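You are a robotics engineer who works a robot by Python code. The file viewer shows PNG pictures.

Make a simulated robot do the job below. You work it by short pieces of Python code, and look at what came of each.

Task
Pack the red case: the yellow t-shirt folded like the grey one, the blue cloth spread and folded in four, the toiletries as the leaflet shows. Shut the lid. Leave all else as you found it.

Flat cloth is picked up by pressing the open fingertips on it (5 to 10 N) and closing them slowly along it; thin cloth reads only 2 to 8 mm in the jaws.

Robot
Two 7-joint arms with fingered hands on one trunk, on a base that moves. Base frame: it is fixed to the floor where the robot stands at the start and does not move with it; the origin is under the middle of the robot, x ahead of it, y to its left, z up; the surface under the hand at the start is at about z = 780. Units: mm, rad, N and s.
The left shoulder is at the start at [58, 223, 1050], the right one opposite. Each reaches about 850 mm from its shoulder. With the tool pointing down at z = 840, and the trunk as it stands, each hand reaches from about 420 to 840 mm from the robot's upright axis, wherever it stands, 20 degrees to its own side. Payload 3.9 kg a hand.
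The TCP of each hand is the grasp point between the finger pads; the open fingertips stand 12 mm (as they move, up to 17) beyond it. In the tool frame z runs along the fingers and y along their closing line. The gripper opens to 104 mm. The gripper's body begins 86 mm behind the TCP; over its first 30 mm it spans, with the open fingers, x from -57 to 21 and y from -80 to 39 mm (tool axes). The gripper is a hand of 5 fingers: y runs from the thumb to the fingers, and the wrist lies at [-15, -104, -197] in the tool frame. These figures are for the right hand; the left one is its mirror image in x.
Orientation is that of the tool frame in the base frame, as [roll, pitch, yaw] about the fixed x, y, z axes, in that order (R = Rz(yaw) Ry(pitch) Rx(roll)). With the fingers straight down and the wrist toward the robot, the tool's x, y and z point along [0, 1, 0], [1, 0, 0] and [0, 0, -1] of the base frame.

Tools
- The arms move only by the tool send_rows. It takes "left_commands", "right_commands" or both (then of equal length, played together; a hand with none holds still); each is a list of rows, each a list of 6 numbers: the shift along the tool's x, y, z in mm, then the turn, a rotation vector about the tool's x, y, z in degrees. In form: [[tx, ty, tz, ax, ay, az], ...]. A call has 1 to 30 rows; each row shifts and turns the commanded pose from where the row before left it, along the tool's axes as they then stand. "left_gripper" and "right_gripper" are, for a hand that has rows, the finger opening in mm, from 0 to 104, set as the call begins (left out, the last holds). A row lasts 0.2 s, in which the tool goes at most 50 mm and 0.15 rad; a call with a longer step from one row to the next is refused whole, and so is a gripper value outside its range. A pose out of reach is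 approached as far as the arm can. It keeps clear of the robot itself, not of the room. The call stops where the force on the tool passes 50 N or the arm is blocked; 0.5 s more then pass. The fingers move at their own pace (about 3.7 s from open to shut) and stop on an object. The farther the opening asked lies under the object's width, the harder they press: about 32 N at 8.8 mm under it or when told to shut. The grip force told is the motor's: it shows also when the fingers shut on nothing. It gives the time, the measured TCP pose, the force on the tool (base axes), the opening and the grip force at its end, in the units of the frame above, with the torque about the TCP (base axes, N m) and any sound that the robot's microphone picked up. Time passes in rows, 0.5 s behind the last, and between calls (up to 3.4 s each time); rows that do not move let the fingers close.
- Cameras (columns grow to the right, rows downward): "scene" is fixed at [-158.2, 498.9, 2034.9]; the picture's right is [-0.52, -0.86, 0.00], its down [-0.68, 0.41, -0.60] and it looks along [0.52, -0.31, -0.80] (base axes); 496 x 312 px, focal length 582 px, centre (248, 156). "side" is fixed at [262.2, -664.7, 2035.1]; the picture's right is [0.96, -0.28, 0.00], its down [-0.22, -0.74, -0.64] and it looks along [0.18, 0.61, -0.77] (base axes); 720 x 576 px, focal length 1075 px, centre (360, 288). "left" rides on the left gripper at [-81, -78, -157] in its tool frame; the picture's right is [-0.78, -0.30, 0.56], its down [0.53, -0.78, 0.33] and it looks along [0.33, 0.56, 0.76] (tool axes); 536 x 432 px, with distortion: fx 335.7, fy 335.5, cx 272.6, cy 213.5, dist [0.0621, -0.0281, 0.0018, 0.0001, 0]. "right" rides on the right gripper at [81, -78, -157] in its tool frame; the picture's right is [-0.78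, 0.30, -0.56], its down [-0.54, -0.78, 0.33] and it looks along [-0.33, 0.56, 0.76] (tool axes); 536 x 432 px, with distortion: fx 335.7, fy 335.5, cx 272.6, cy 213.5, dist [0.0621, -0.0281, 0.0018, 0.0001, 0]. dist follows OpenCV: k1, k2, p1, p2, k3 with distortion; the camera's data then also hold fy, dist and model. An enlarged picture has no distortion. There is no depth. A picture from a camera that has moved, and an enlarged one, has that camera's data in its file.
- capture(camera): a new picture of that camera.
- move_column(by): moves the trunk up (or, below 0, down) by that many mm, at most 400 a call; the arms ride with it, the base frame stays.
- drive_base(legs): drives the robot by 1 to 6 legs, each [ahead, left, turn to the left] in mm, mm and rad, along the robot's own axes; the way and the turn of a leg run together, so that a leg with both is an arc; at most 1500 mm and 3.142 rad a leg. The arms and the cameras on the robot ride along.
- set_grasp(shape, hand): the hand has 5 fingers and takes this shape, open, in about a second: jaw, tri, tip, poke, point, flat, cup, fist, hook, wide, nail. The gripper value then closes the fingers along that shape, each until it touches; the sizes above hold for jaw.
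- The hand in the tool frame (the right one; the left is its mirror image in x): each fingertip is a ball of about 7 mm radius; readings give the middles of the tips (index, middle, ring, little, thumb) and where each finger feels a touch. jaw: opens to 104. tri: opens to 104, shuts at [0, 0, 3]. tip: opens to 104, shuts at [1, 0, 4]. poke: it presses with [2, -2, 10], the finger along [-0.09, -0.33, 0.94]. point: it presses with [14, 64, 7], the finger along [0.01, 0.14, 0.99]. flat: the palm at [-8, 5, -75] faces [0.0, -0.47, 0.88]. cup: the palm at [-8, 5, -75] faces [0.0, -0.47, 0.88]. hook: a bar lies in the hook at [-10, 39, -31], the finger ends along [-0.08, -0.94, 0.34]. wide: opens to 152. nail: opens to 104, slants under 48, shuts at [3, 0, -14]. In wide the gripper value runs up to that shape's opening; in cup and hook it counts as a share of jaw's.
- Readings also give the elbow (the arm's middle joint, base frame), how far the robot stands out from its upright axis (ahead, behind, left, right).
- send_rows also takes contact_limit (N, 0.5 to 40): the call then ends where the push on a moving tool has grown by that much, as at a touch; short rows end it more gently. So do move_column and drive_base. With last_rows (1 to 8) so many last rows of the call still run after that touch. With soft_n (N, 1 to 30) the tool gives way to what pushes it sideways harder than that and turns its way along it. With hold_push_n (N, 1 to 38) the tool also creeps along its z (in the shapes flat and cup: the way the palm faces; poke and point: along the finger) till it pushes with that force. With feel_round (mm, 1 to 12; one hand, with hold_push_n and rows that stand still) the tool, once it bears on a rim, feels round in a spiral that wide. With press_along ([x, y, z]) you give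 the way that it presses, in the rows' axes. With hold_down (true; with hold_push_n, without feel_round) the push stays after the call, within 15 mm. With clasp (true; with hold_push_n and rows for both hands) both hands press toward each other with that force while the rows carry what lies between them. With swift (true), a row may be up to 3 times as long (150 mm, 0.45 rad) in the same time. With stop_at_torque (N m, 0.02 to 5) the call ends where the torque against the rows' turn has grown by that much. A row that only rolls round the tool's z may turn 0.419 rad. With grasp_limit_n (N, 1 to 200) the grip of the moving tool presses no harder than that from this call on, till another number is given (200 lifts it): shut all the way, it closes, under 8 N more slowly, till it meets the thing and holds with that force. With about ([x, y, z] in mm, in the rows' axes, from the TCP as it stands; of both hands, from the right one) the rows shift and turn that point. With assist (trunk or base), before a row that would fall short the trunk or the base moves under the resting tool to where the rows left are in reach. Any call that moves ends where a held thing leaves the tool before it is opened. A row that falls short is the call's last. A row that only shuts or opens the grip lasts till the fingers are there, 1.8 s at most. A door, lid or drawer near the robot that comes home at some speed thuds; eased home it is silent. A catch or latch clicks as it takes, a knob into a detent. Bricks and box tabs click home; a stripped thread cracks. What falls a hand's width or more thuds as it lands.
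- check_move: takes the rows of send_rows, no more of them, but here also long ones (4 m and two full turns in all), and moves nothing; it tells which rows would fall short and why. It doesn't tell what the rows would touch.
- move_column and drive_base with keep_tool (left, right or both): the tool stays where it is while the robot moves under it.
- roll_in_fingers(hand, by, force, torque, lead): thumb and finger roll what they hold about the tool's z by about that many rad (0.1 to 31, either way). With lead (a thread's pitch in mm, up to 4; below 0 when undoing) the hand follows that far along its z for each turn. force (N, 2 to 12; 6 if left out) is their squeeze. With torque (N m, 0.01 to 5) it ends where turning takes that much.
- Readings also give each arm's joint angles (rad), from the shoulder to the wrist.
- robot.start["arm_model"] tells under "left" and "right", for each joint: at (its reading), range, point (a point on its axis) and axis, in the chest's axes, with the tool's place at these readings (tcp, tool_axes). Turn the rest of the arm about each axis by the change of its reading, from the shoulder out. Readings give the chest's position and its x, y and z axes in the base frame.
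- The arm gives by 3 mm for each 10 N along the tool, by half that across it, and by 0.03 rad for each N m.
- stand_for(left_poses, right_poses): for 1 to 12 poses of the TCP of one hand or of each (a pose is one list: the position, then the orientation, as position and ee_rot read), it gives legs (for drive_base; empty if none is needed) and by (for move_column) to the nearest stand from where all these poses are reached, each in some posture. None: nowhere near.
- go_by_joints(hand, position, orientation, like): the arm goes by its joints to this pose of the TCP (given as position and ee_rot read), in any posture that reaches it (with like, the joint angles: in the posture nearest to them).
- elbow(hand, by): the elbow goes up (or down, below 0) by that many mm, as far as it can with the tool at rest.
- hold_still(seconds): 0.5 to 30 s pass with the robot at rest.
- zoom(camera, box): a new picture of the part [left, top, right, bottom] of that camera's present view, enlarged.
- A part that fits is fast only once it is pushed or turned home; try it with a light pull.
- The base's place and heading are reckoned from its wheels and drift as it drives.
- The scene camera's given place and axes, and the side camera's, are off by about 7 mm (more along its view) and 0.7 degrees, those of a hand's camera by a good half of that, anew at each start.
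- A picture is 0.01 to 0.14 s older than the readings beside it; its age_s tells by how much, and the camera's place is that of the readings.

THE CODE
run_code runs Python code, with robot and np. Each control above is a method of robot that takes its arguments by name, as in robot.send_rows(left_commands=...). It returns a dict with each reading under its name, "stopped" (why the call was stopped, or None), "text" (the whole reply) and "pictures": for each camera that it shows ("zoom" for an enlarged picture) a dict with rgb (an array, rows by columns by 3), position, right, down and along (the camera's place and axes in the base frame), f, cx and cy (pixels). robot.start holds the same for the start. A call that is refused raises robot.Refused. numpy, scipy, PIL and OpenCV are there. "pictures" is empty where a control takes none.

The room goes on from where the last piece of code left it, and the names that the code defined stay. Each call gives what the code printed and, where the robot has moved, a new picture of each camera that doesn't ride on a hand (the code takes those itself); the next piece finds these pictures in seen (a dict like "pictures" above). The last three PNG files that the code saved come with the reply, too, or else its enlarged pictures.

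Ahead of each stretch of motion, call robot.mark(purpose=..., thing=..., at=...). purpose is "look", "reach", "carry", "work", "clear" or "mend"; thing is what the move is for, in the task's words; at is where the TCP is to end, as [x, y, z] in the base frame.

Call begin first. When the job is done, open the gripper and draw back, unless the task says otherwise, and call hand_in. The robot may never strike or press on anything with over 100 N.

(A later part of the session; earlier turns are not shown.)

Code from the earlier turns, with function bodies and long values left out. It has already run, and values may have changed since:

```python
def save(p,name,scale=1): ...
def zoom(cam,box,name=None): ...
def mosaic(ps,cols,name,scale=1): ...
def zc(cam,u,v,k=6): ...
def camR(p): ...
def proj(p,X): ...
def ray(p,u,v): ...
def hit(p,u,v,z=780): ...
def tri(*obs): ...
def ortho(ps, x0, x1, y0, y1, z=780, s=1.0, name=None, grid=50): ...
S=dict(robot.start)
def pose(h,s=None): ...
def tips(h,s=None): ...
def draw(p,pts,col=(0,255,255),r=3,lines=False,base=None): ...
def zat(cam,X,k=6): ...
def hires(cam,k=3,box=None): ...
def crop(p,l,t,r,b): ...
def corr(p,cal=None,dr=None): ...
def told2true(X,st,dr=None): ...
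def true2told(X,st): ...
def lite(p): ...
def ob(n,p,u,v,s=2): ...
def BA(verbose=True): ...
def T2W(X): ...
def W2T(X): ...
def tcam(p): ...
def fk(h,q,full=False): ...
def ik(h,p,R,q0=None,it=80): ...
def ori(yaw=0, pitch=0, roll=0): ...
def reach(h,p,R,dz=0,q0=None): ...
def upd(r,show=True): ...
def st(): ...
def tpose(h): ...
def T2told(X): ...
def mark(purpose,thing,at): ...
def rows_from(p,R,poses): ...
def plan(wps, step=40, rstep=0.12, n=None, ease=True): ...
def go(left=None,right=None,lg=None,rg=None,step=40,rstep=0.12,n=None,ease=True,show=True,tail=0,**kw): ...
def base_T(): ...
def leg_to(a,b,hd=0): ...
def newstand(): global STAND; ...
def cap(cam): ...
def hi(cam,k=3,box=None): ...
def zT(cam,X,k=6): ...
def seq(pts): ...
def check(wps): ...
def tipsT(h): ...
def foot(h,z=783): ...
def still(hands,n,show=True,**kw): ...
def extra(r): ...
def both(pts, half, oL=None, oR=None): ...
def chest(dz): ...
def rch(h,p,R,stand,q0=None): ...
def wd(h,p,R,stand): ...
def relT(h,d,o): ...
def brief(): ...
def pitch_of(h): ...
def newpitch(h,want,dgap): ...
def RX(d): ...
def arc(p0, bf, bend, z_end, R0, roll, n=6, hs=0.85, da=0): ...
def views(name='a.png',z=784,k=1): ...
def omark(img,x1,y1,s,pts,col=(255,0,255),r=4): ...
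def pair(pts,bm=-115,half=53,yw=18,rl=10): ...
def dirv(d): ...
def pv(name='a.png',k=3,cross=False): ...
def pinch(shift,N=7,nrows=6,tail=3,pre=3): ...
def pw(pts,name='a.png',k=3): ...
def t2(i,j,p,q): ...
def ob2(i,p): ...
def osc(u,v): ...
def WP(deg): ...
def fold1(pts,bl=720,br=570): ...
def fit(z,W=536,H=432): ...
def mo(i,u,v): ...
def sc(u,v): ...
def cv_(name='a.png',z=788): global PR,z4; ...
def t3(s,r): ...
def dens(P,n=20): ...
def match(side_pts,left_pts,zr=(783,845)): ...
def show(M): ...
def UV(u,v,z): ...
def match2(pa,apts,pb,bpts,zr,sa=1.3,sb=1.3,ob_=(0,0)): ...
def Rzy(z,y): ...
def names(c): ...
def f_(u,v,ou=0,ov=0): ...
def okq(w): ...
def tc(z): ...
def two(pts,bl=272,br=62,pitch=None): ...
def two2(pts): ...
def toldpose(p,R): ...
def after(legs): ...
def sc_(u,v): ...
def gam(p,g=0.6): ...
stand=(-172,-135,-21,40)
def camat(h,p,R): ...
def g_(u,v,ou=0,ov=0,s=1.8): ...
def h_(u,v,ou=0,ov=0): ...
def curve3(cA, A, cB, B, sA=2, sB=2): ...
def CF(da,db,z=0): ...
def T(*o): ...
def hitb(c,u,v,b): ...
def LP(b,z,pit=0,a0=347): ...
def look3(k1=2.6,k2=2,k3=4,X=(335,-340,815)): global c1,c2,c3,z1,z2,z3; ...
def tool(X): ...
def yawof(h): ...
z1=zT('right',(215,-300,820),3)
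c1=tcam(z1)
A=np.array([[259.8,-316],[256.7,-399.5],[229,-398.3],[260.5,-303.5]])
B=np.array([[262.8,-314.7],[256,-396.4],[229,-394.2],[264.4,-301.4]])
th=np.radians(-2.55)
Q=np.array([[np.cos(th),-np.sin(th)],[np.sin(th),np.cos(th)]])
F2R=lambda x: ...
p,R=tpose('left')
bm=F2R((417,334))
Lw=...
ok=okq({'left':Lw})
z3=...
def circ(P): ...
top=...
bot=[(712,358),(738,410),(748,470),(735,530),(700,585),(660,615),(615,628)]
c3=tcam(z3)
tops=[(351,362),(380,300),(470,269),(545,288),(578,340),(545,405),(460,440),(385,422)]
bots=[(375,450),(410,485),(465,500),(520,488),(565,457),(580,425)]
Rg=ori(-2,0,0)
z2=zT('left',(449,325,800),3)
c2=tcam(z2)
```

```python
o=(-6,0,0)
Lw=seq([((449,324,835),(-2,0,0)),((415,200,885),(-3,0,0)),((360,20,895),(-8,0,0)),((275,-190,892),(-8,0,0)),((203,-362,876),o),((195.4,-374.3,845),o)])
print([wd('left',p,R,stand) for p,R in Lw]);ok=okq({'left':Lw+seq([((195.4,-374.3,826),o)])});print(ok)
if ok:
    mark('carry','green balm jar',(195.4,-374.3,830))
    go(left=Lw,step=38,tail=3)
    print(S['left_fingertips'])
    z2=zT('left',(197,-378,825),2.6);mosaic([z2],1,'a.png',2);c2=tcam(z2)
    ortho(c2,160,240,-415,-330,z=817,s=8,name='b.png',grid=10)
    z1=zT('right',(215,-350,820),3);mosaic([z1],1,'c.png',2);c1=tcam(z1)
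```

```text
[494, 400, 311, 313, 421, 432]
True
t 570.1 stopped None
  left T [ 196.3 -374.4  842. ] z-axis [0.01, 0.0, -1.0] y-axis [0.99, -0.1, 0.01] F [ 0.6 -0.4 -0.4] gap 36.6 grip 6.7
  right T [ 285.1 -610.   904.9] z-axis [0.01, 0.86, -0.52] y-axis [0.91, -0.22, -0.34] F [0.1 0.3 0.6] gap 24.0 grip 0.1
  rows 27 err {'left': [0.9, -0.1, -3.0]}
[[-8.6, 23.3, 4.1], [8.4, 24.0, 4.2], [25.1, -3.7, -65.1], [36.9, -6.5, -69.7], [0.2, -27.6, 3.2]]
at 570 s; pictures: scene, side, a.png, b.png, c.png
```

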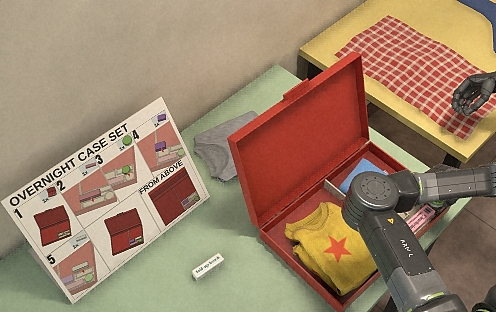

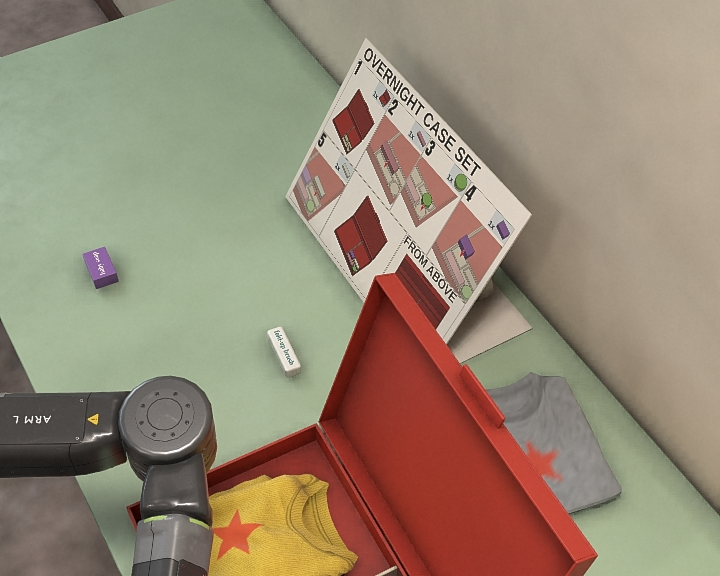

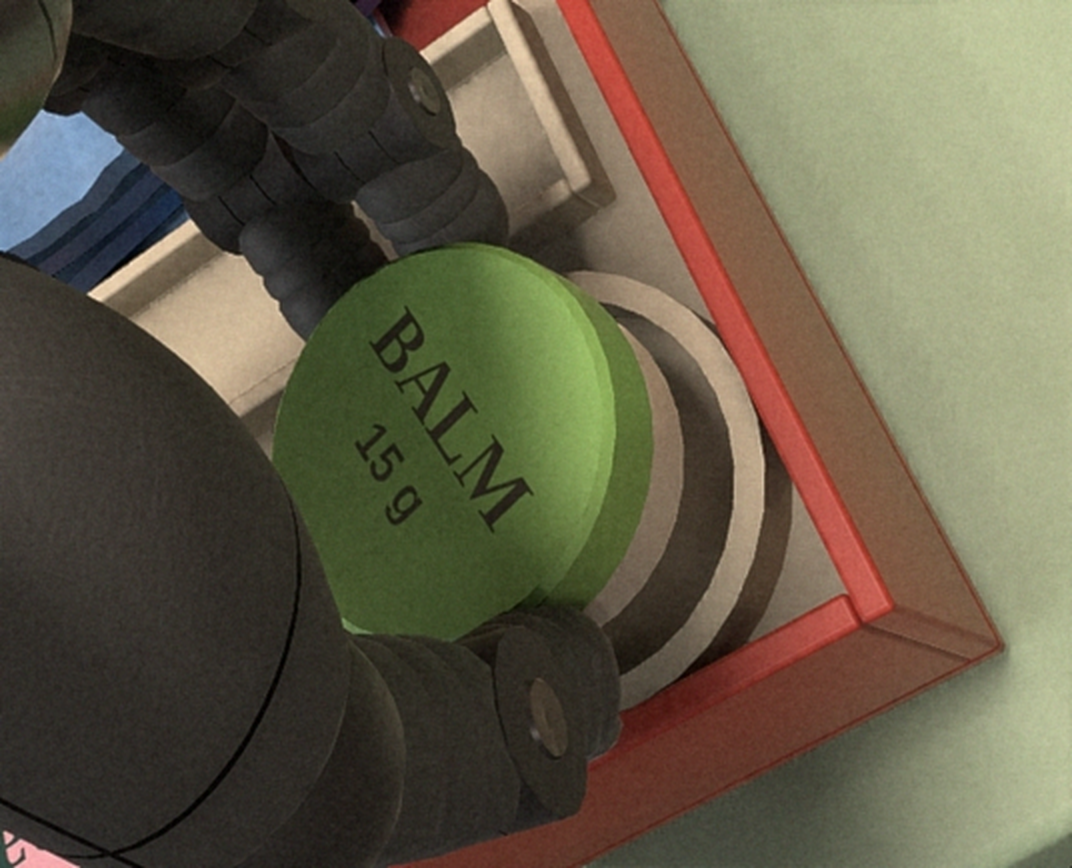

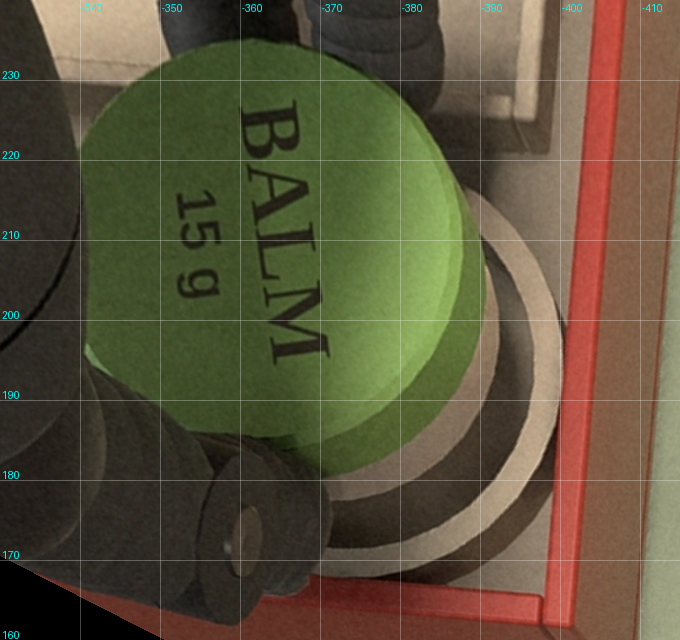

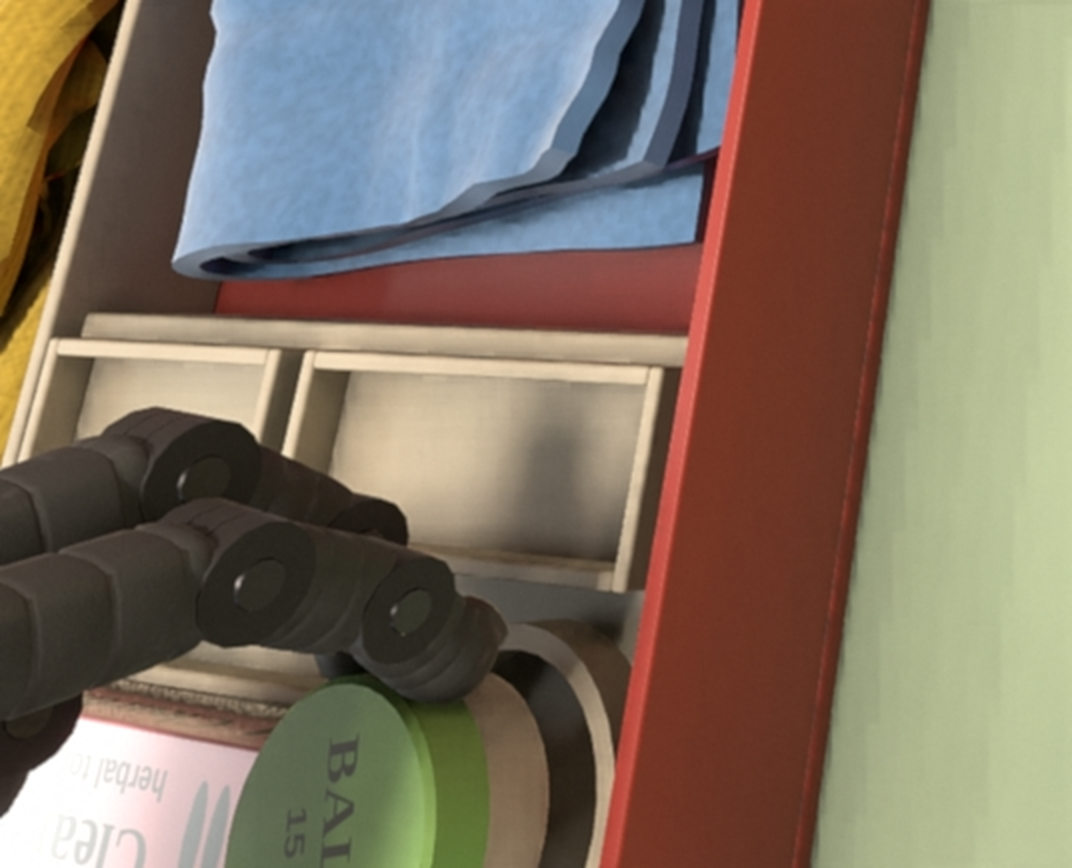

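```python
p,R=tpose('left')
ring=[(603,302),(660,328),(705,375),(732,450),(732,525),(705,595),(665,647),(622,675)]
base=[(622,326),(660,375),(680,440),(682,500),(665,555),(635,600),(605,625)]
def circr(P,r):
    from scipy.optimize import least_squares
    P=np.array(P)[:,:2];s=least_squares(lambda c:np.linalg.norm(P-c,axis=1)-r,[195,-374]);return s.x.round(1)
RG=[hit(c2,u/2,v/2,817) for u,v in ring];BS=[hit(c2,u/2,v/2,p[2]-18) for u,v in base]
print(circ(RG),circr(RG,23.3),circ(BS),circr(BS,20.4),p+R@[0,-1,0])
d=circr(RG,23.3)-circr(BS,20.4);print(d)
if np.linalg.norm(d)<4:
    q=np.array([p[0]+d[0],p[1]+d[1],0])
    r=go(left=[(q+[0,0,838.5],R),(q+[0,0,826],R)],step=2,tail=1,contact_limit=3)
    print([l for l in S['text'].split('\n') if 'touch' in l])
    z2=zT('left',(197,-378,825),2.6);mosaic([z2],1,'a.png',2);c2=tcam(z2)
    z1=zT('right',(215,-350,820),3);mosaic([z1],1,'c.png',2);c1=tcam(z1)
```

```text
(array([ 194.3, -373.8]), np.float64(46.0)) [ 194.5 -373.5] (array([ 195. , -373.8]), np.float64(41.0)) [ 194.9 -373.9] [ 195.3 -374.3  842. ]
[-0.4  0.4]
t 572.5 stopped stopped in row 9 (left hand): the force on the tool changed by as much as was asked; the commanded pose now lies on the row's line, as far along as the tool got
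  left T [ 195.7 -374.1  832. ] z-axis [0.0, 0.0, -1.0] y-axis [0.99, -0.1, 0.0] F [ 0.  -0.6  1.4] gap 36.4 grip 6.7
  right T [ 285.1 -609.9  904.8] z-axis [0.01, 0.86, -0.52] y-axis [0.91, -0.22, -0.34] F [0.1 0.4 0.5] gap 24.0 grip 0.0
  rows 12 err {'left': [-0.1, -0.1, 6.0]}
['left_touch: [[-5.9, 18.4, 4.3], [5.7, 19.3, 4.1], -, -, [-0.4, -24.2, 5.1]]']
at 572 s; pictures: scene, side, a.png, c.png
```

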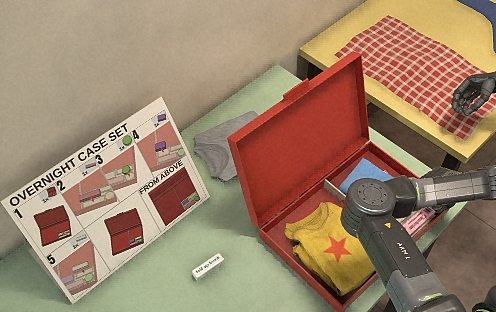

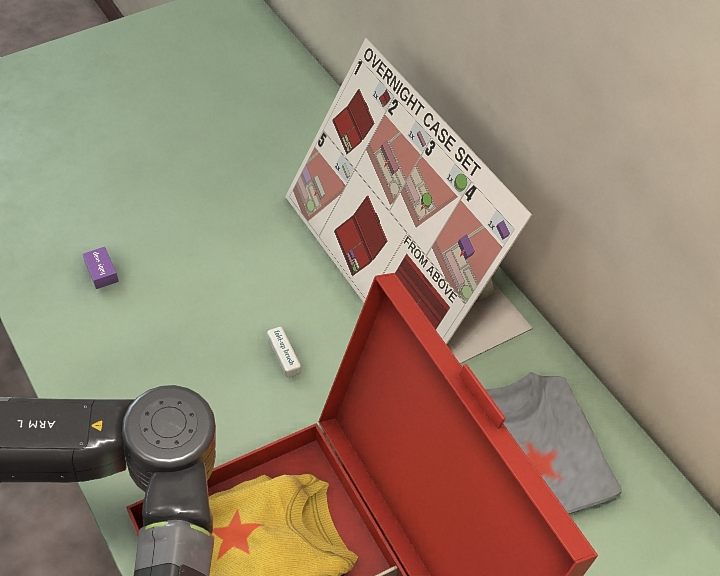

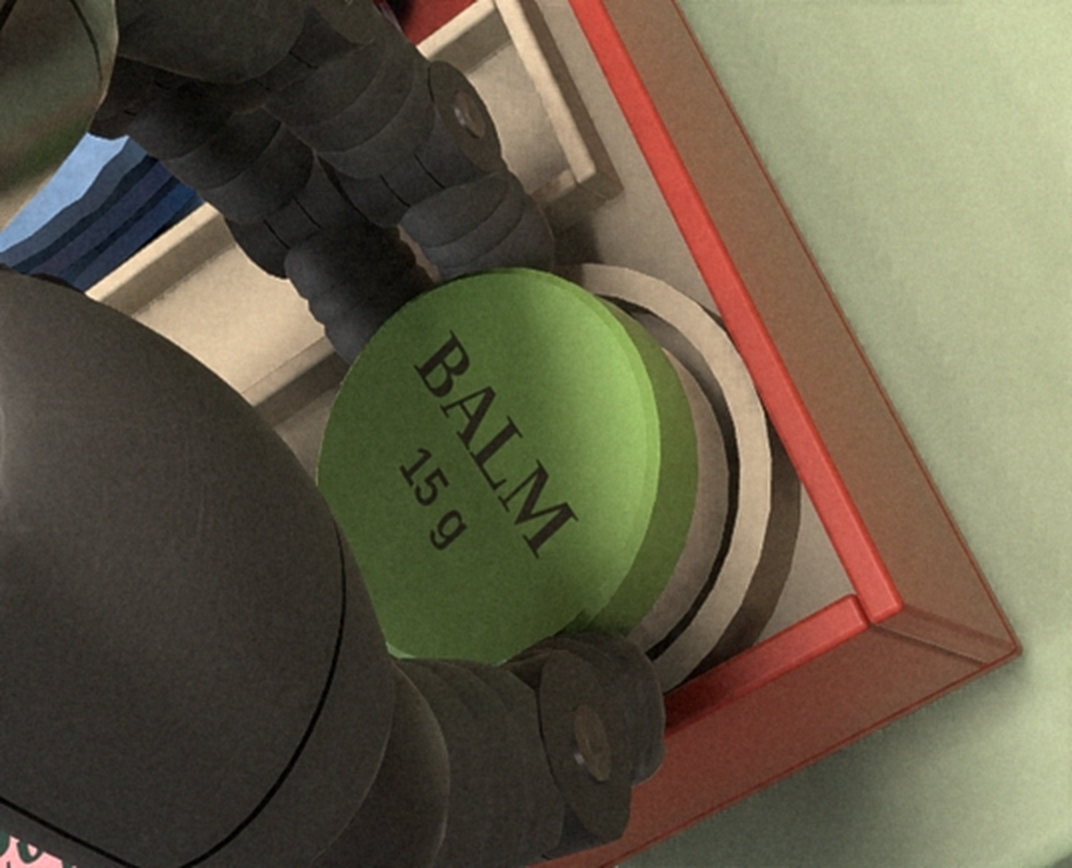

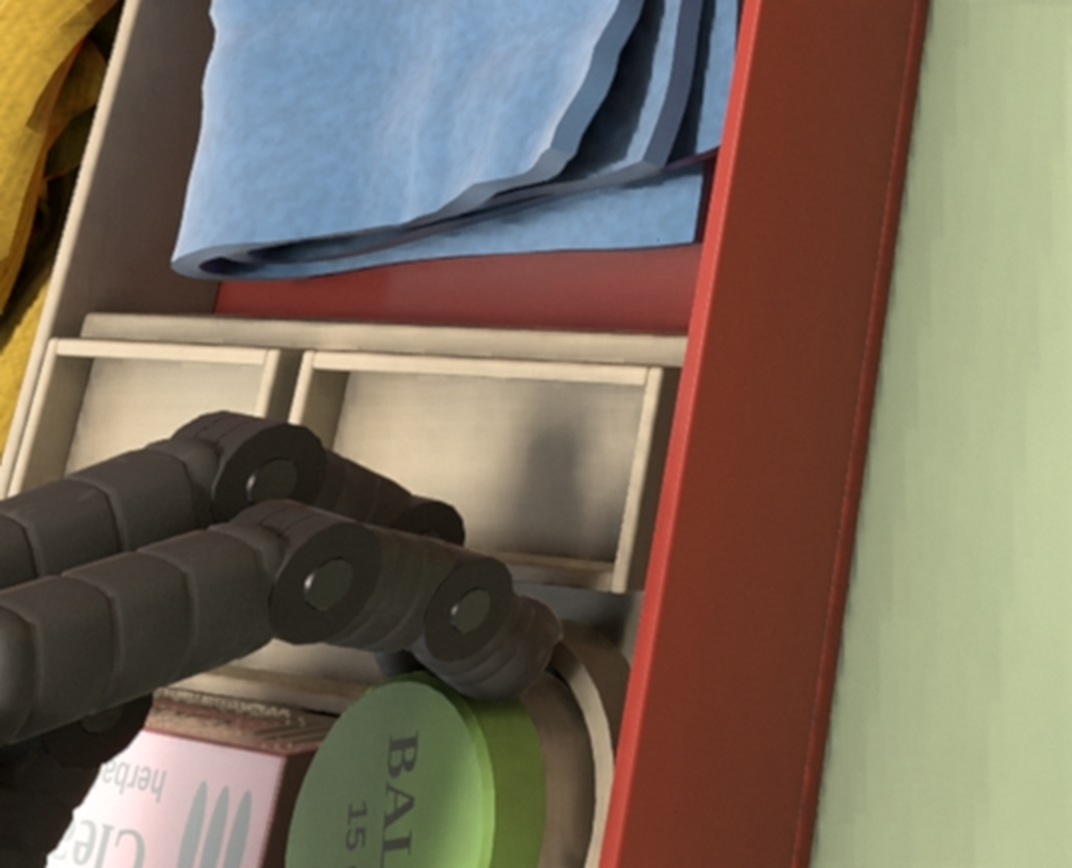

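```python
p,R=tpose('left')
mark('clear','green balm jar',p+[0,0,40])
upd(robot.send_rows(left_commands=[[0,0,-0.7,0,0,0]]+[[0.]*6]*3,left_gripper=52),False)
sp=F2R((302.9,422))+[0.4,1]
Lw=seq([(p+[0,0,35],(-6,0,0)),((275,-195,895),(-8,0,0)),((360,20,895),(-8,0,0)),((355,240,890),(-7,0,0)),((sp[0]-4,sp[1]-8,860),(-7,0,0))])
print([wd('left',p,R,stand) for p,R in Lw]);ok=okq({'left':Lw+seq([((sp[0],sp[1],800),(-7,0,0))])});print(ok)
if ok:
    go(left=Lw[:1],step=12,show=False,ease=False)
    mark('reach','purple soap',(sp[0],sp[1],801))
    go(left=Lw[1:],step=42,tail=2)
    z2=zT('left',(sp[0],sp[1],800),3);c2=tcam(z2)
    ortho(c2,300,375,370,465,z=802,s=9,name='a.png',grid=10)
    zs=zT('scene',(215,-310,815),5);save(zs,'b.png',2)
    z1=zT('right',(215,-320,820),3);mosaic([z1],1,'c.png',2);c1=tcam(z1)
```

```text
[430, 316, 311, 372, 478]
True
t 580.8 stopped None
  left T [336.2 409.8 861.7] z-axis [-0.0, 0.0, -1.0] y-axis [0.99, -0.12, -0.0] F [ 0.5 -0.3  0. ] gap 51.7 grip 0.1
  right T [ 284.8 -608.2  906. ] z-axis [0.01, 0.85, -0.52] y-axis [0.91, -0.22, -0.34] F [0.  0.4 0.2] gap 24.0 grip 0.0
  rows 24 err {'left': [1.6, -0.2, 1.7]}
at 581 s; pictures: scene, side, a.png, b.png, c.png
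```

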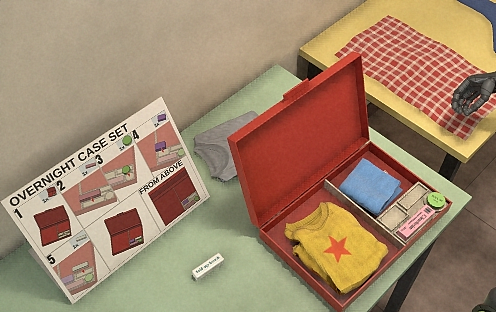

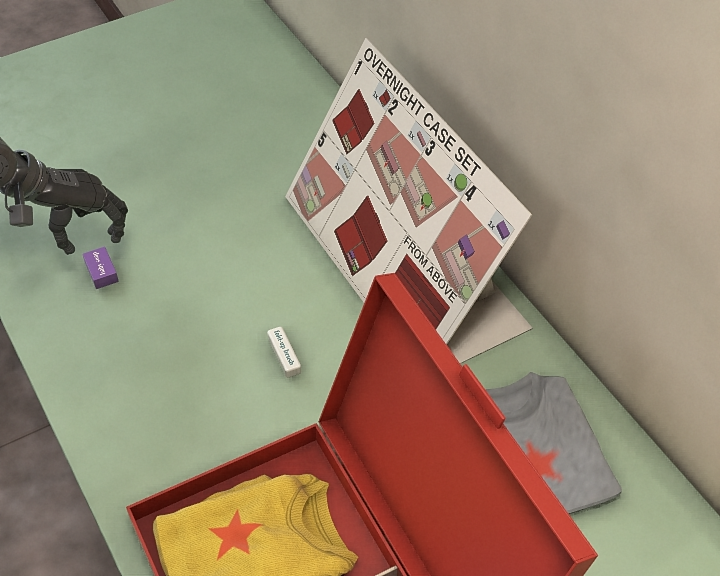

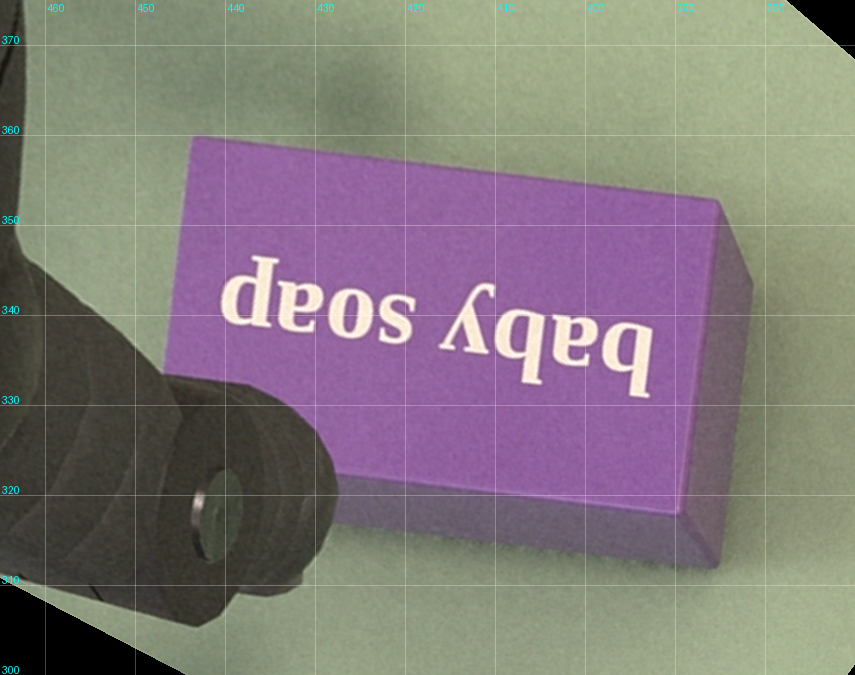

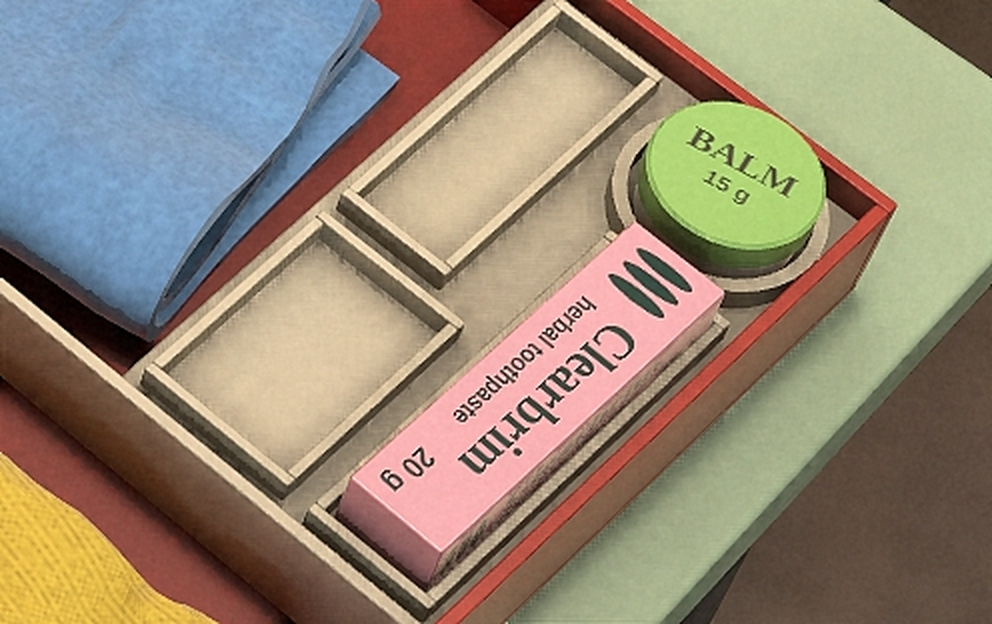

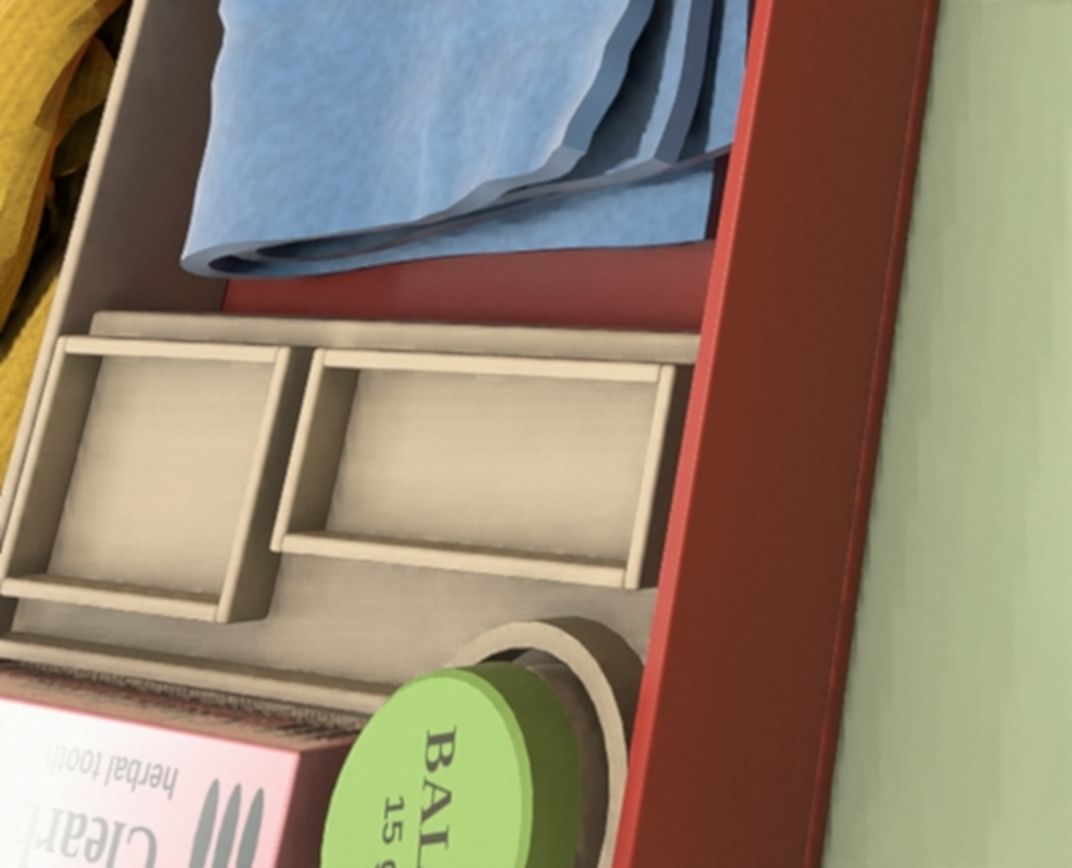

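```python
print('pink top now',hit(c1,297/2,751/2,832).round(1))
Rg=ori(-6.9,0,0)
mark('reach','purple soap',(340,416.3,801))
go(left=[(np.array([339.5,415.5,825.]),Rg),(np.array([340,416.3,801.]),Rg)],lg=47,step=14,tail=1,show=False)
still(['left'],6,left_gripper=0,grasp_limit_n=7)
print(S['left_fingertips']);print([l for l in S['text'].split('\n') if 'touch' in l]);print(yawof('left'))
z2=zT('left',(339,410,800),2.5);c2=tcam(z2);mosaic([z2],1,'a.png',2)
ortho(c2,300,375,370,465,z=802,s=9,name='b.png',grid=10)
```

```text
pink top now [ 205.6 -345.8  832. ]
t 585.0 stopped None
  left T [339.8 416.5 801.2] z-axis [0.0, 0.0, -1.0] y-axis [0.99, -0.12, 0.0] F [ 0.2 -0.5  0.1] gap 31.8 grip 7.3
  right T [ 284.8 -608.1  906. ] z-axis [0.01, 0.85, -0.52] y-axis [0.91, -0.22, -0.34] F [0.1 0.4 0.3] gap 24.0 grip 0.1
[[-7.6, 21.8, 3.9], [8.8, 21.4, 3.9], [25.0, -6.6, -64.9], [35.5, -6.9, -69.8], [0.1, -25.0, 4.0]]
['left_touch: [[-8.1, 17.4, 4.5], [9.0, 17.2, 4.0], -, -, [0.2, -19.1, 2.5]]']
-7.05
at 585 s; pictures: scene, side, a.png, b.png
```

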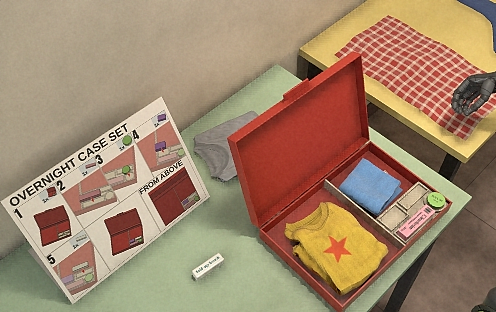

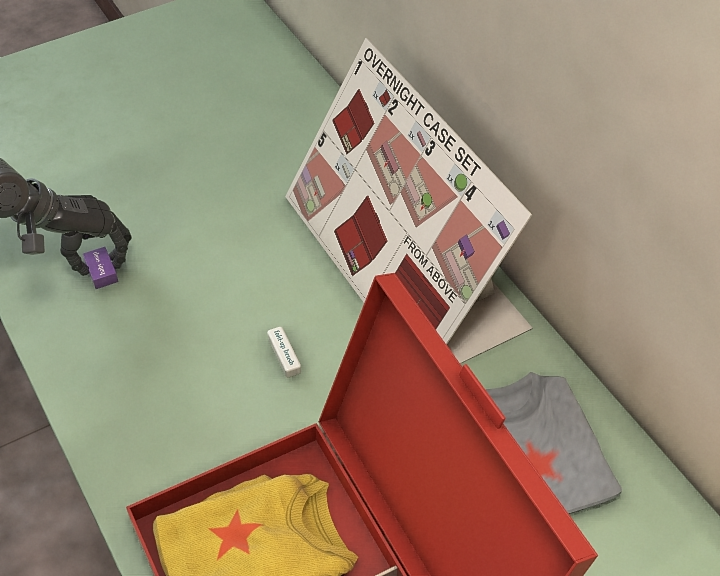

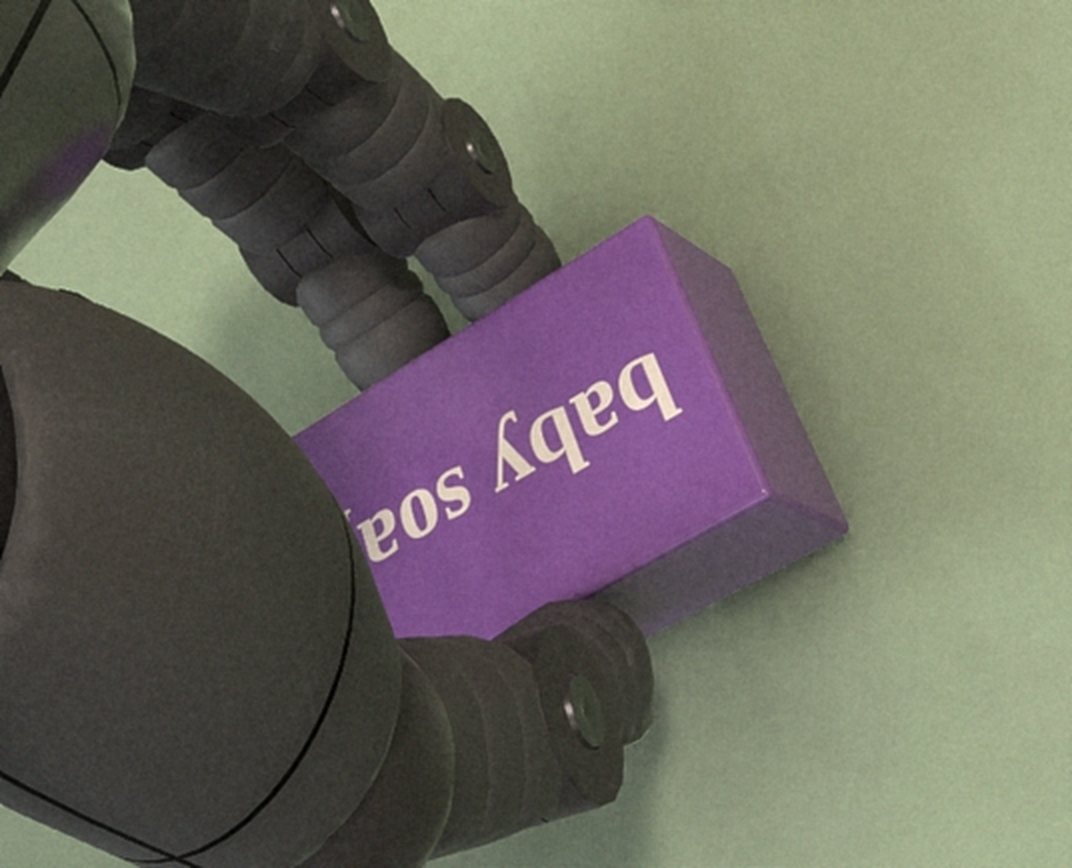

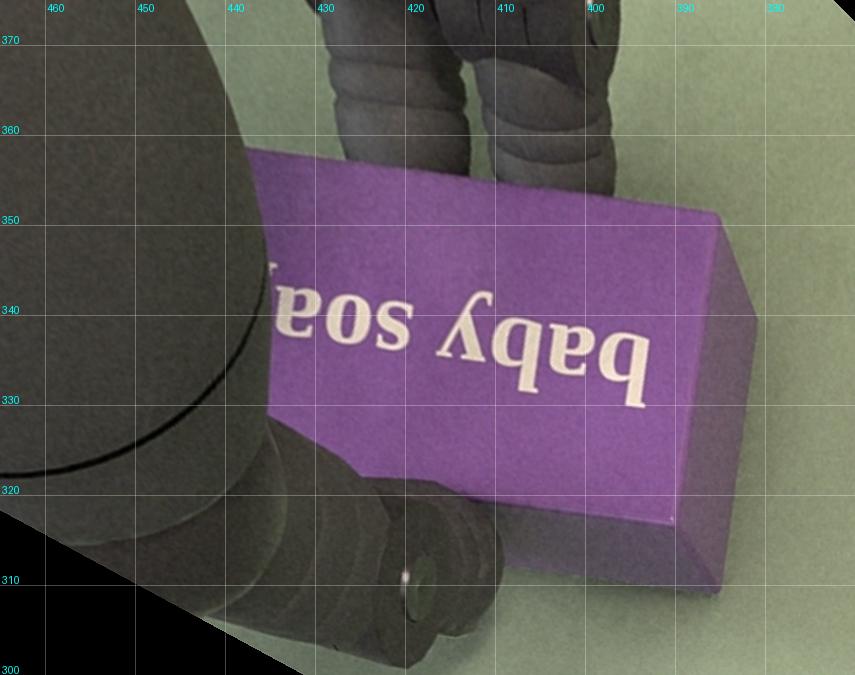

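```python
KS=np.array([tool(hit(c2,u/2,v/2,z)) for u,v,z in[(650,215,802),(768,497,802),(295,435,802),(848,531,780),(731,270,780)]]);print(KS.round(1))
o=(-3.5,0,0)
Lw=seq([((340,414,838),(-7,0,0)),((352,260,885),(-7,0,0)),((360,20,895),(-7,0,0)),((300,-160,890),(-5,0,0)),((252,-262,872),o),((248.4,-269.4,848),o)])
print([wd('left',p,R,stand) for p,R in Lw]);ok=okq({'left':Lw+seq([((248.4,-269.4,830),o)])});print(ok)
if ok:
    mark('carry','purple soap',(248.4,-269.4,833))
    go(left=Lw,step=38,tail=3)
    print(S['left_fingertips'],yawof('left'))
    z2=zT('left',(246,-280,825),2.3);mosaic([z2],1,'a.png',2);c2=tcam(z2)
    z1=zT('right',(240,-290,825),4);mosaic([z1],1,'b.png',2);c1=tcam(z1)
    zs=zT('scene',(240,-260,825),6);save(zs,'c.png',2)
```

```text
[[-29.9  15.   -0.9]
 [-28.9 -19.9  -1. ]
 [ 22.8  16.1  -0.6]
 [-28.8 -19.4  21. ]
 [-29.5  15.5  21.1]]
[486, 381, 311, 315, 359, 365]
True
t 590.7 stopped None
  left T [ 248.6 -271.5  849.8] z-axis [-0.0, -0.0, -1.0] y-axis [1.0, -0.06, -0.0] F [ 0.4 -0.4 -0.4] gap 31.7 grip 7.0
  right T [ 285.1 -610.2  904.9] z-axis [0.01, 0.86, -0.52] y-axis [0.91, -0.22, -0.34] F [0.  0.4 0.3] gap 24.0 grip 0.0
  rows 26 err {'left': [0.2, -2.1, 1.8]}
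[[-8.7, 22.1, 4.3], [8.8, 21.4, 3.9], [24.8, -3.8, -65.7], [37.6, -4.3, -70.8], [-0.9, -24.8, 3.3]] -3.26
at 591 s; pictures: scene, side, a.png, b.png, c.png
```

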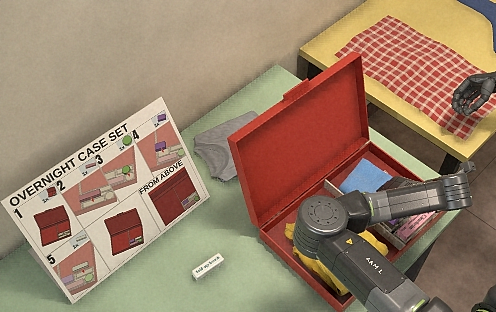

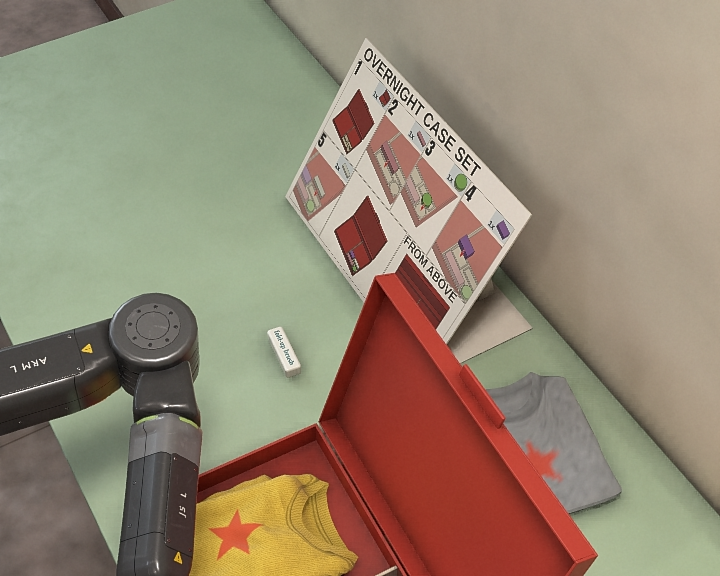

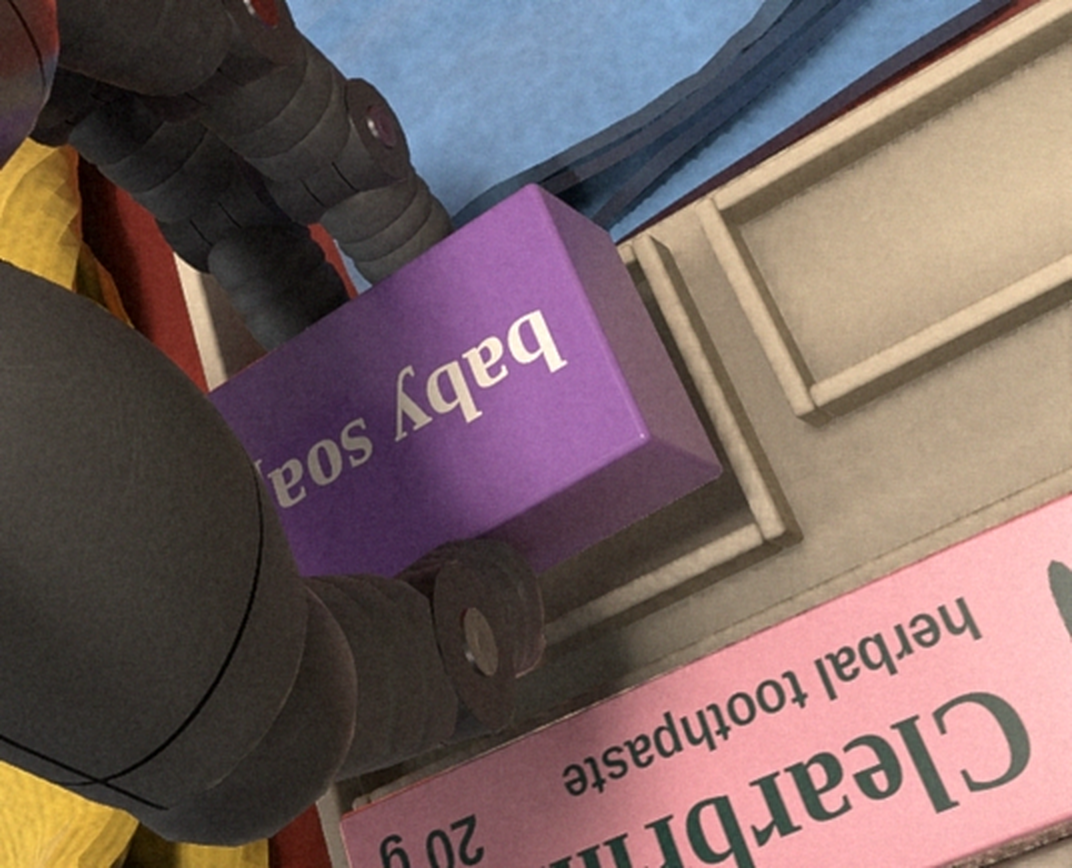

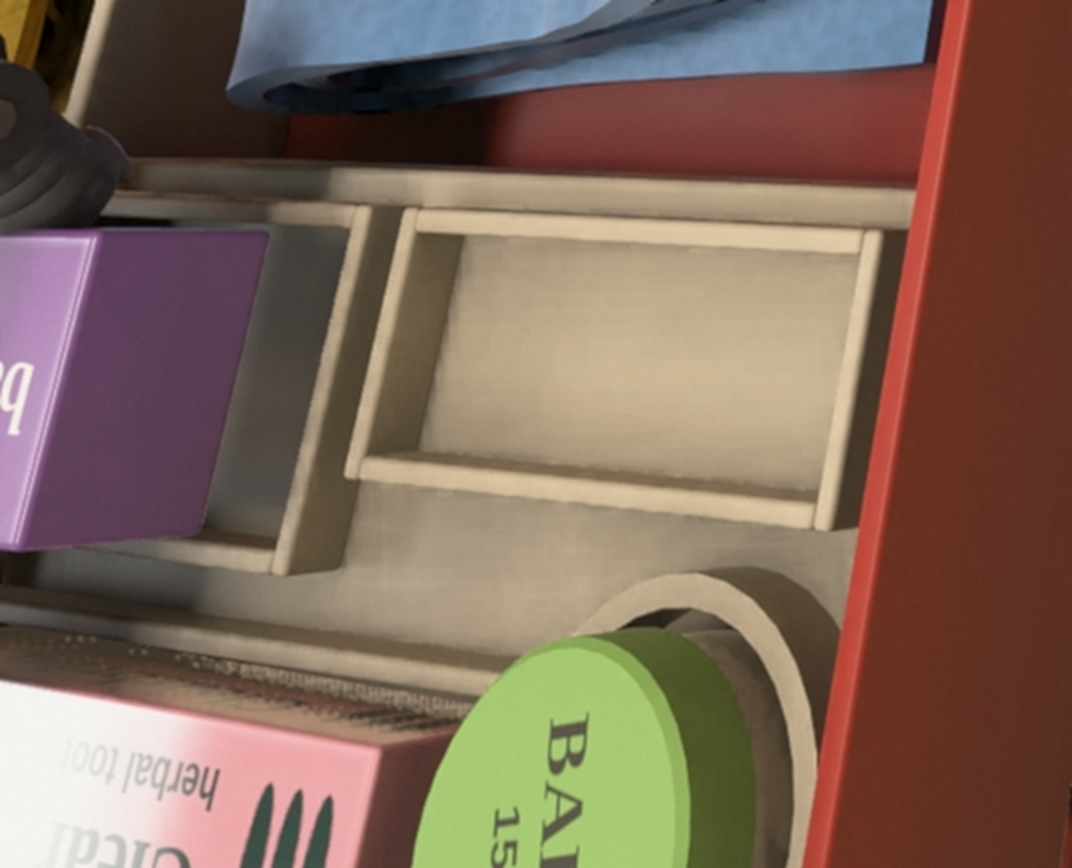

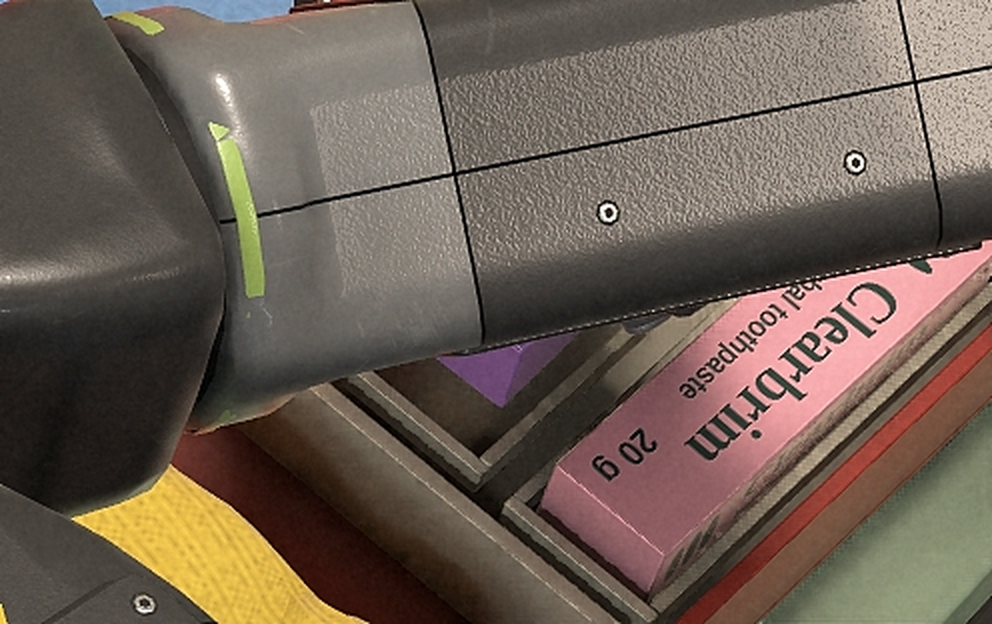

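```python
p,R=tpose('left')
def T1(*o): 
    X,r=tri(*[(c,u/2,v/2) for c,u,v in o]);return X.round(1).tolist(),r.tolist()
print('soap bottom RR',T1((c2,612,235),(c1,269,231)),'FR',T1((c2,723,472),(c1,200,532)),'top RR',T1((c2,533,183),(c1,98,232)),'FR',T1((c2,646,440),(c1,20,549)))
print('by left only',[hit(c2,u/2,v/2,(p+R@k)[2]).round(1).tolist() for (u,v),k in zip([(533,183),(646,440),(210,392),(723,472),(612,235)],KS)])
print('pocket RR',T1((c2,636,258),(c1,350,226)),'FR',T1((c2,757,524),(c1,274,549)),[hit(c2,u/2,v/2,817).round(1).tolist() for u,v in[(636,258),(757,524),(548,624)]])
print('pink top RL',hit(c2,341/2,818/2,832).round(1),hit(c2,1070/2,495/2,832).round(1))
```

```text
soap bottom RR ([263.2, -302.4, 828.3], [0.4, 0.4]) FR ([228.1, -300.3, 828.6], [0.1, 0.1]) top RR ([263.5, -302.1, 849.4], [0.2, 0.2]) FR ([228.3, -299.6, 849.3], [0.0, 0.0])
by left only [[262.5, -302.5, 850.7], [227.7, -300.1, 850.9], [265.5, -250.3, 850.4], [227.9, -300.4, 828.9], [262.5, -302.7, 828.7]]
pocket RR ([263.9, -301.2, 817.1], [0.1, 0.1]) FR ([224.7, -297.9, 817.0], [0.4, 0.4]) [[263.8, -301.3, 817.0], [224.3, -298.0, 817.0], [227.1, -267.1, 817.0]]
pink top RL [ 215.  -237.1  832. ] [ 205.8 -332.   832. ]
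at 591 s; pictures: none, as the robot has not moved
```

```python
Rp=ori(-4.15,0,0)
go(left=[(np.array([248.0,-268.0,841.5]),Rp)],step=4,tail=1);print(yawof('left'))
r=go(left=[(np.array([248.0,-268.0,833.5]),Rp)],step=2,tail=1,contact_limit=2.5);print(yawof('left'))
print([l for l in S['text'].split('\n') if 'touch' in l])
z2=zT('left',(246,-280,825),2.3);mosaic([z2],1,'a.png',2);c2=tcam(z2)
z1=zT('right',(240,-290,825),4);mosaic([z1],1,'b.png',2);c1=tcam(z1)
zs=zT('scene',(240,-260,825),6);save(zs,'c.png',2)
```

```text
t 592.8 stopped None
  left T [ 247.8 -266.   841.2] z-axis [-0.0, 0.0, -1.0] y-axis [1.0, -0.08, -0.0] F [ 0.5 -0.4 -0.4] gap 31.6 grip 7.0
  right T [ 285.1 -610.   905. ] z-axis [0.01, 0.86, -0.52] y-axis [0.91, -0.22, -0.34] F [-0.3  0.5  0.4] gap 24.0 grip 0.2
  rows 6 err {'left': [-0.2, 2.0, -0.3]}
-4.35
t 594.4 stopped None
  left T [ 247.5 -268.2  834.8] z-axis [-0.0, 0.0, -1.0] y-axis [1.0, -0.08, -0.0] F [ 0.1 -0.6  1.4] gap 31.8 grip 6.8
  right T [ 285.  -610.1  904.9] z-axis [0.01, 0.86, -0.52] y-axis [0.91, -0.22, -0.34] F [-0.1  0.5  0.2] gap 24.0 grip 0.1
  rows 7 err {'left': [-0.5, -0.2, 1.3]}
-4.35
['left_touch: [[-9.5, 17.1, 4.3], [9.5, 17.4, 3.1], -, -, [-0.9, -19.4, 3.1]]']
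at 594 s; pictures: scene, side, a.png, b.png, c.png
```

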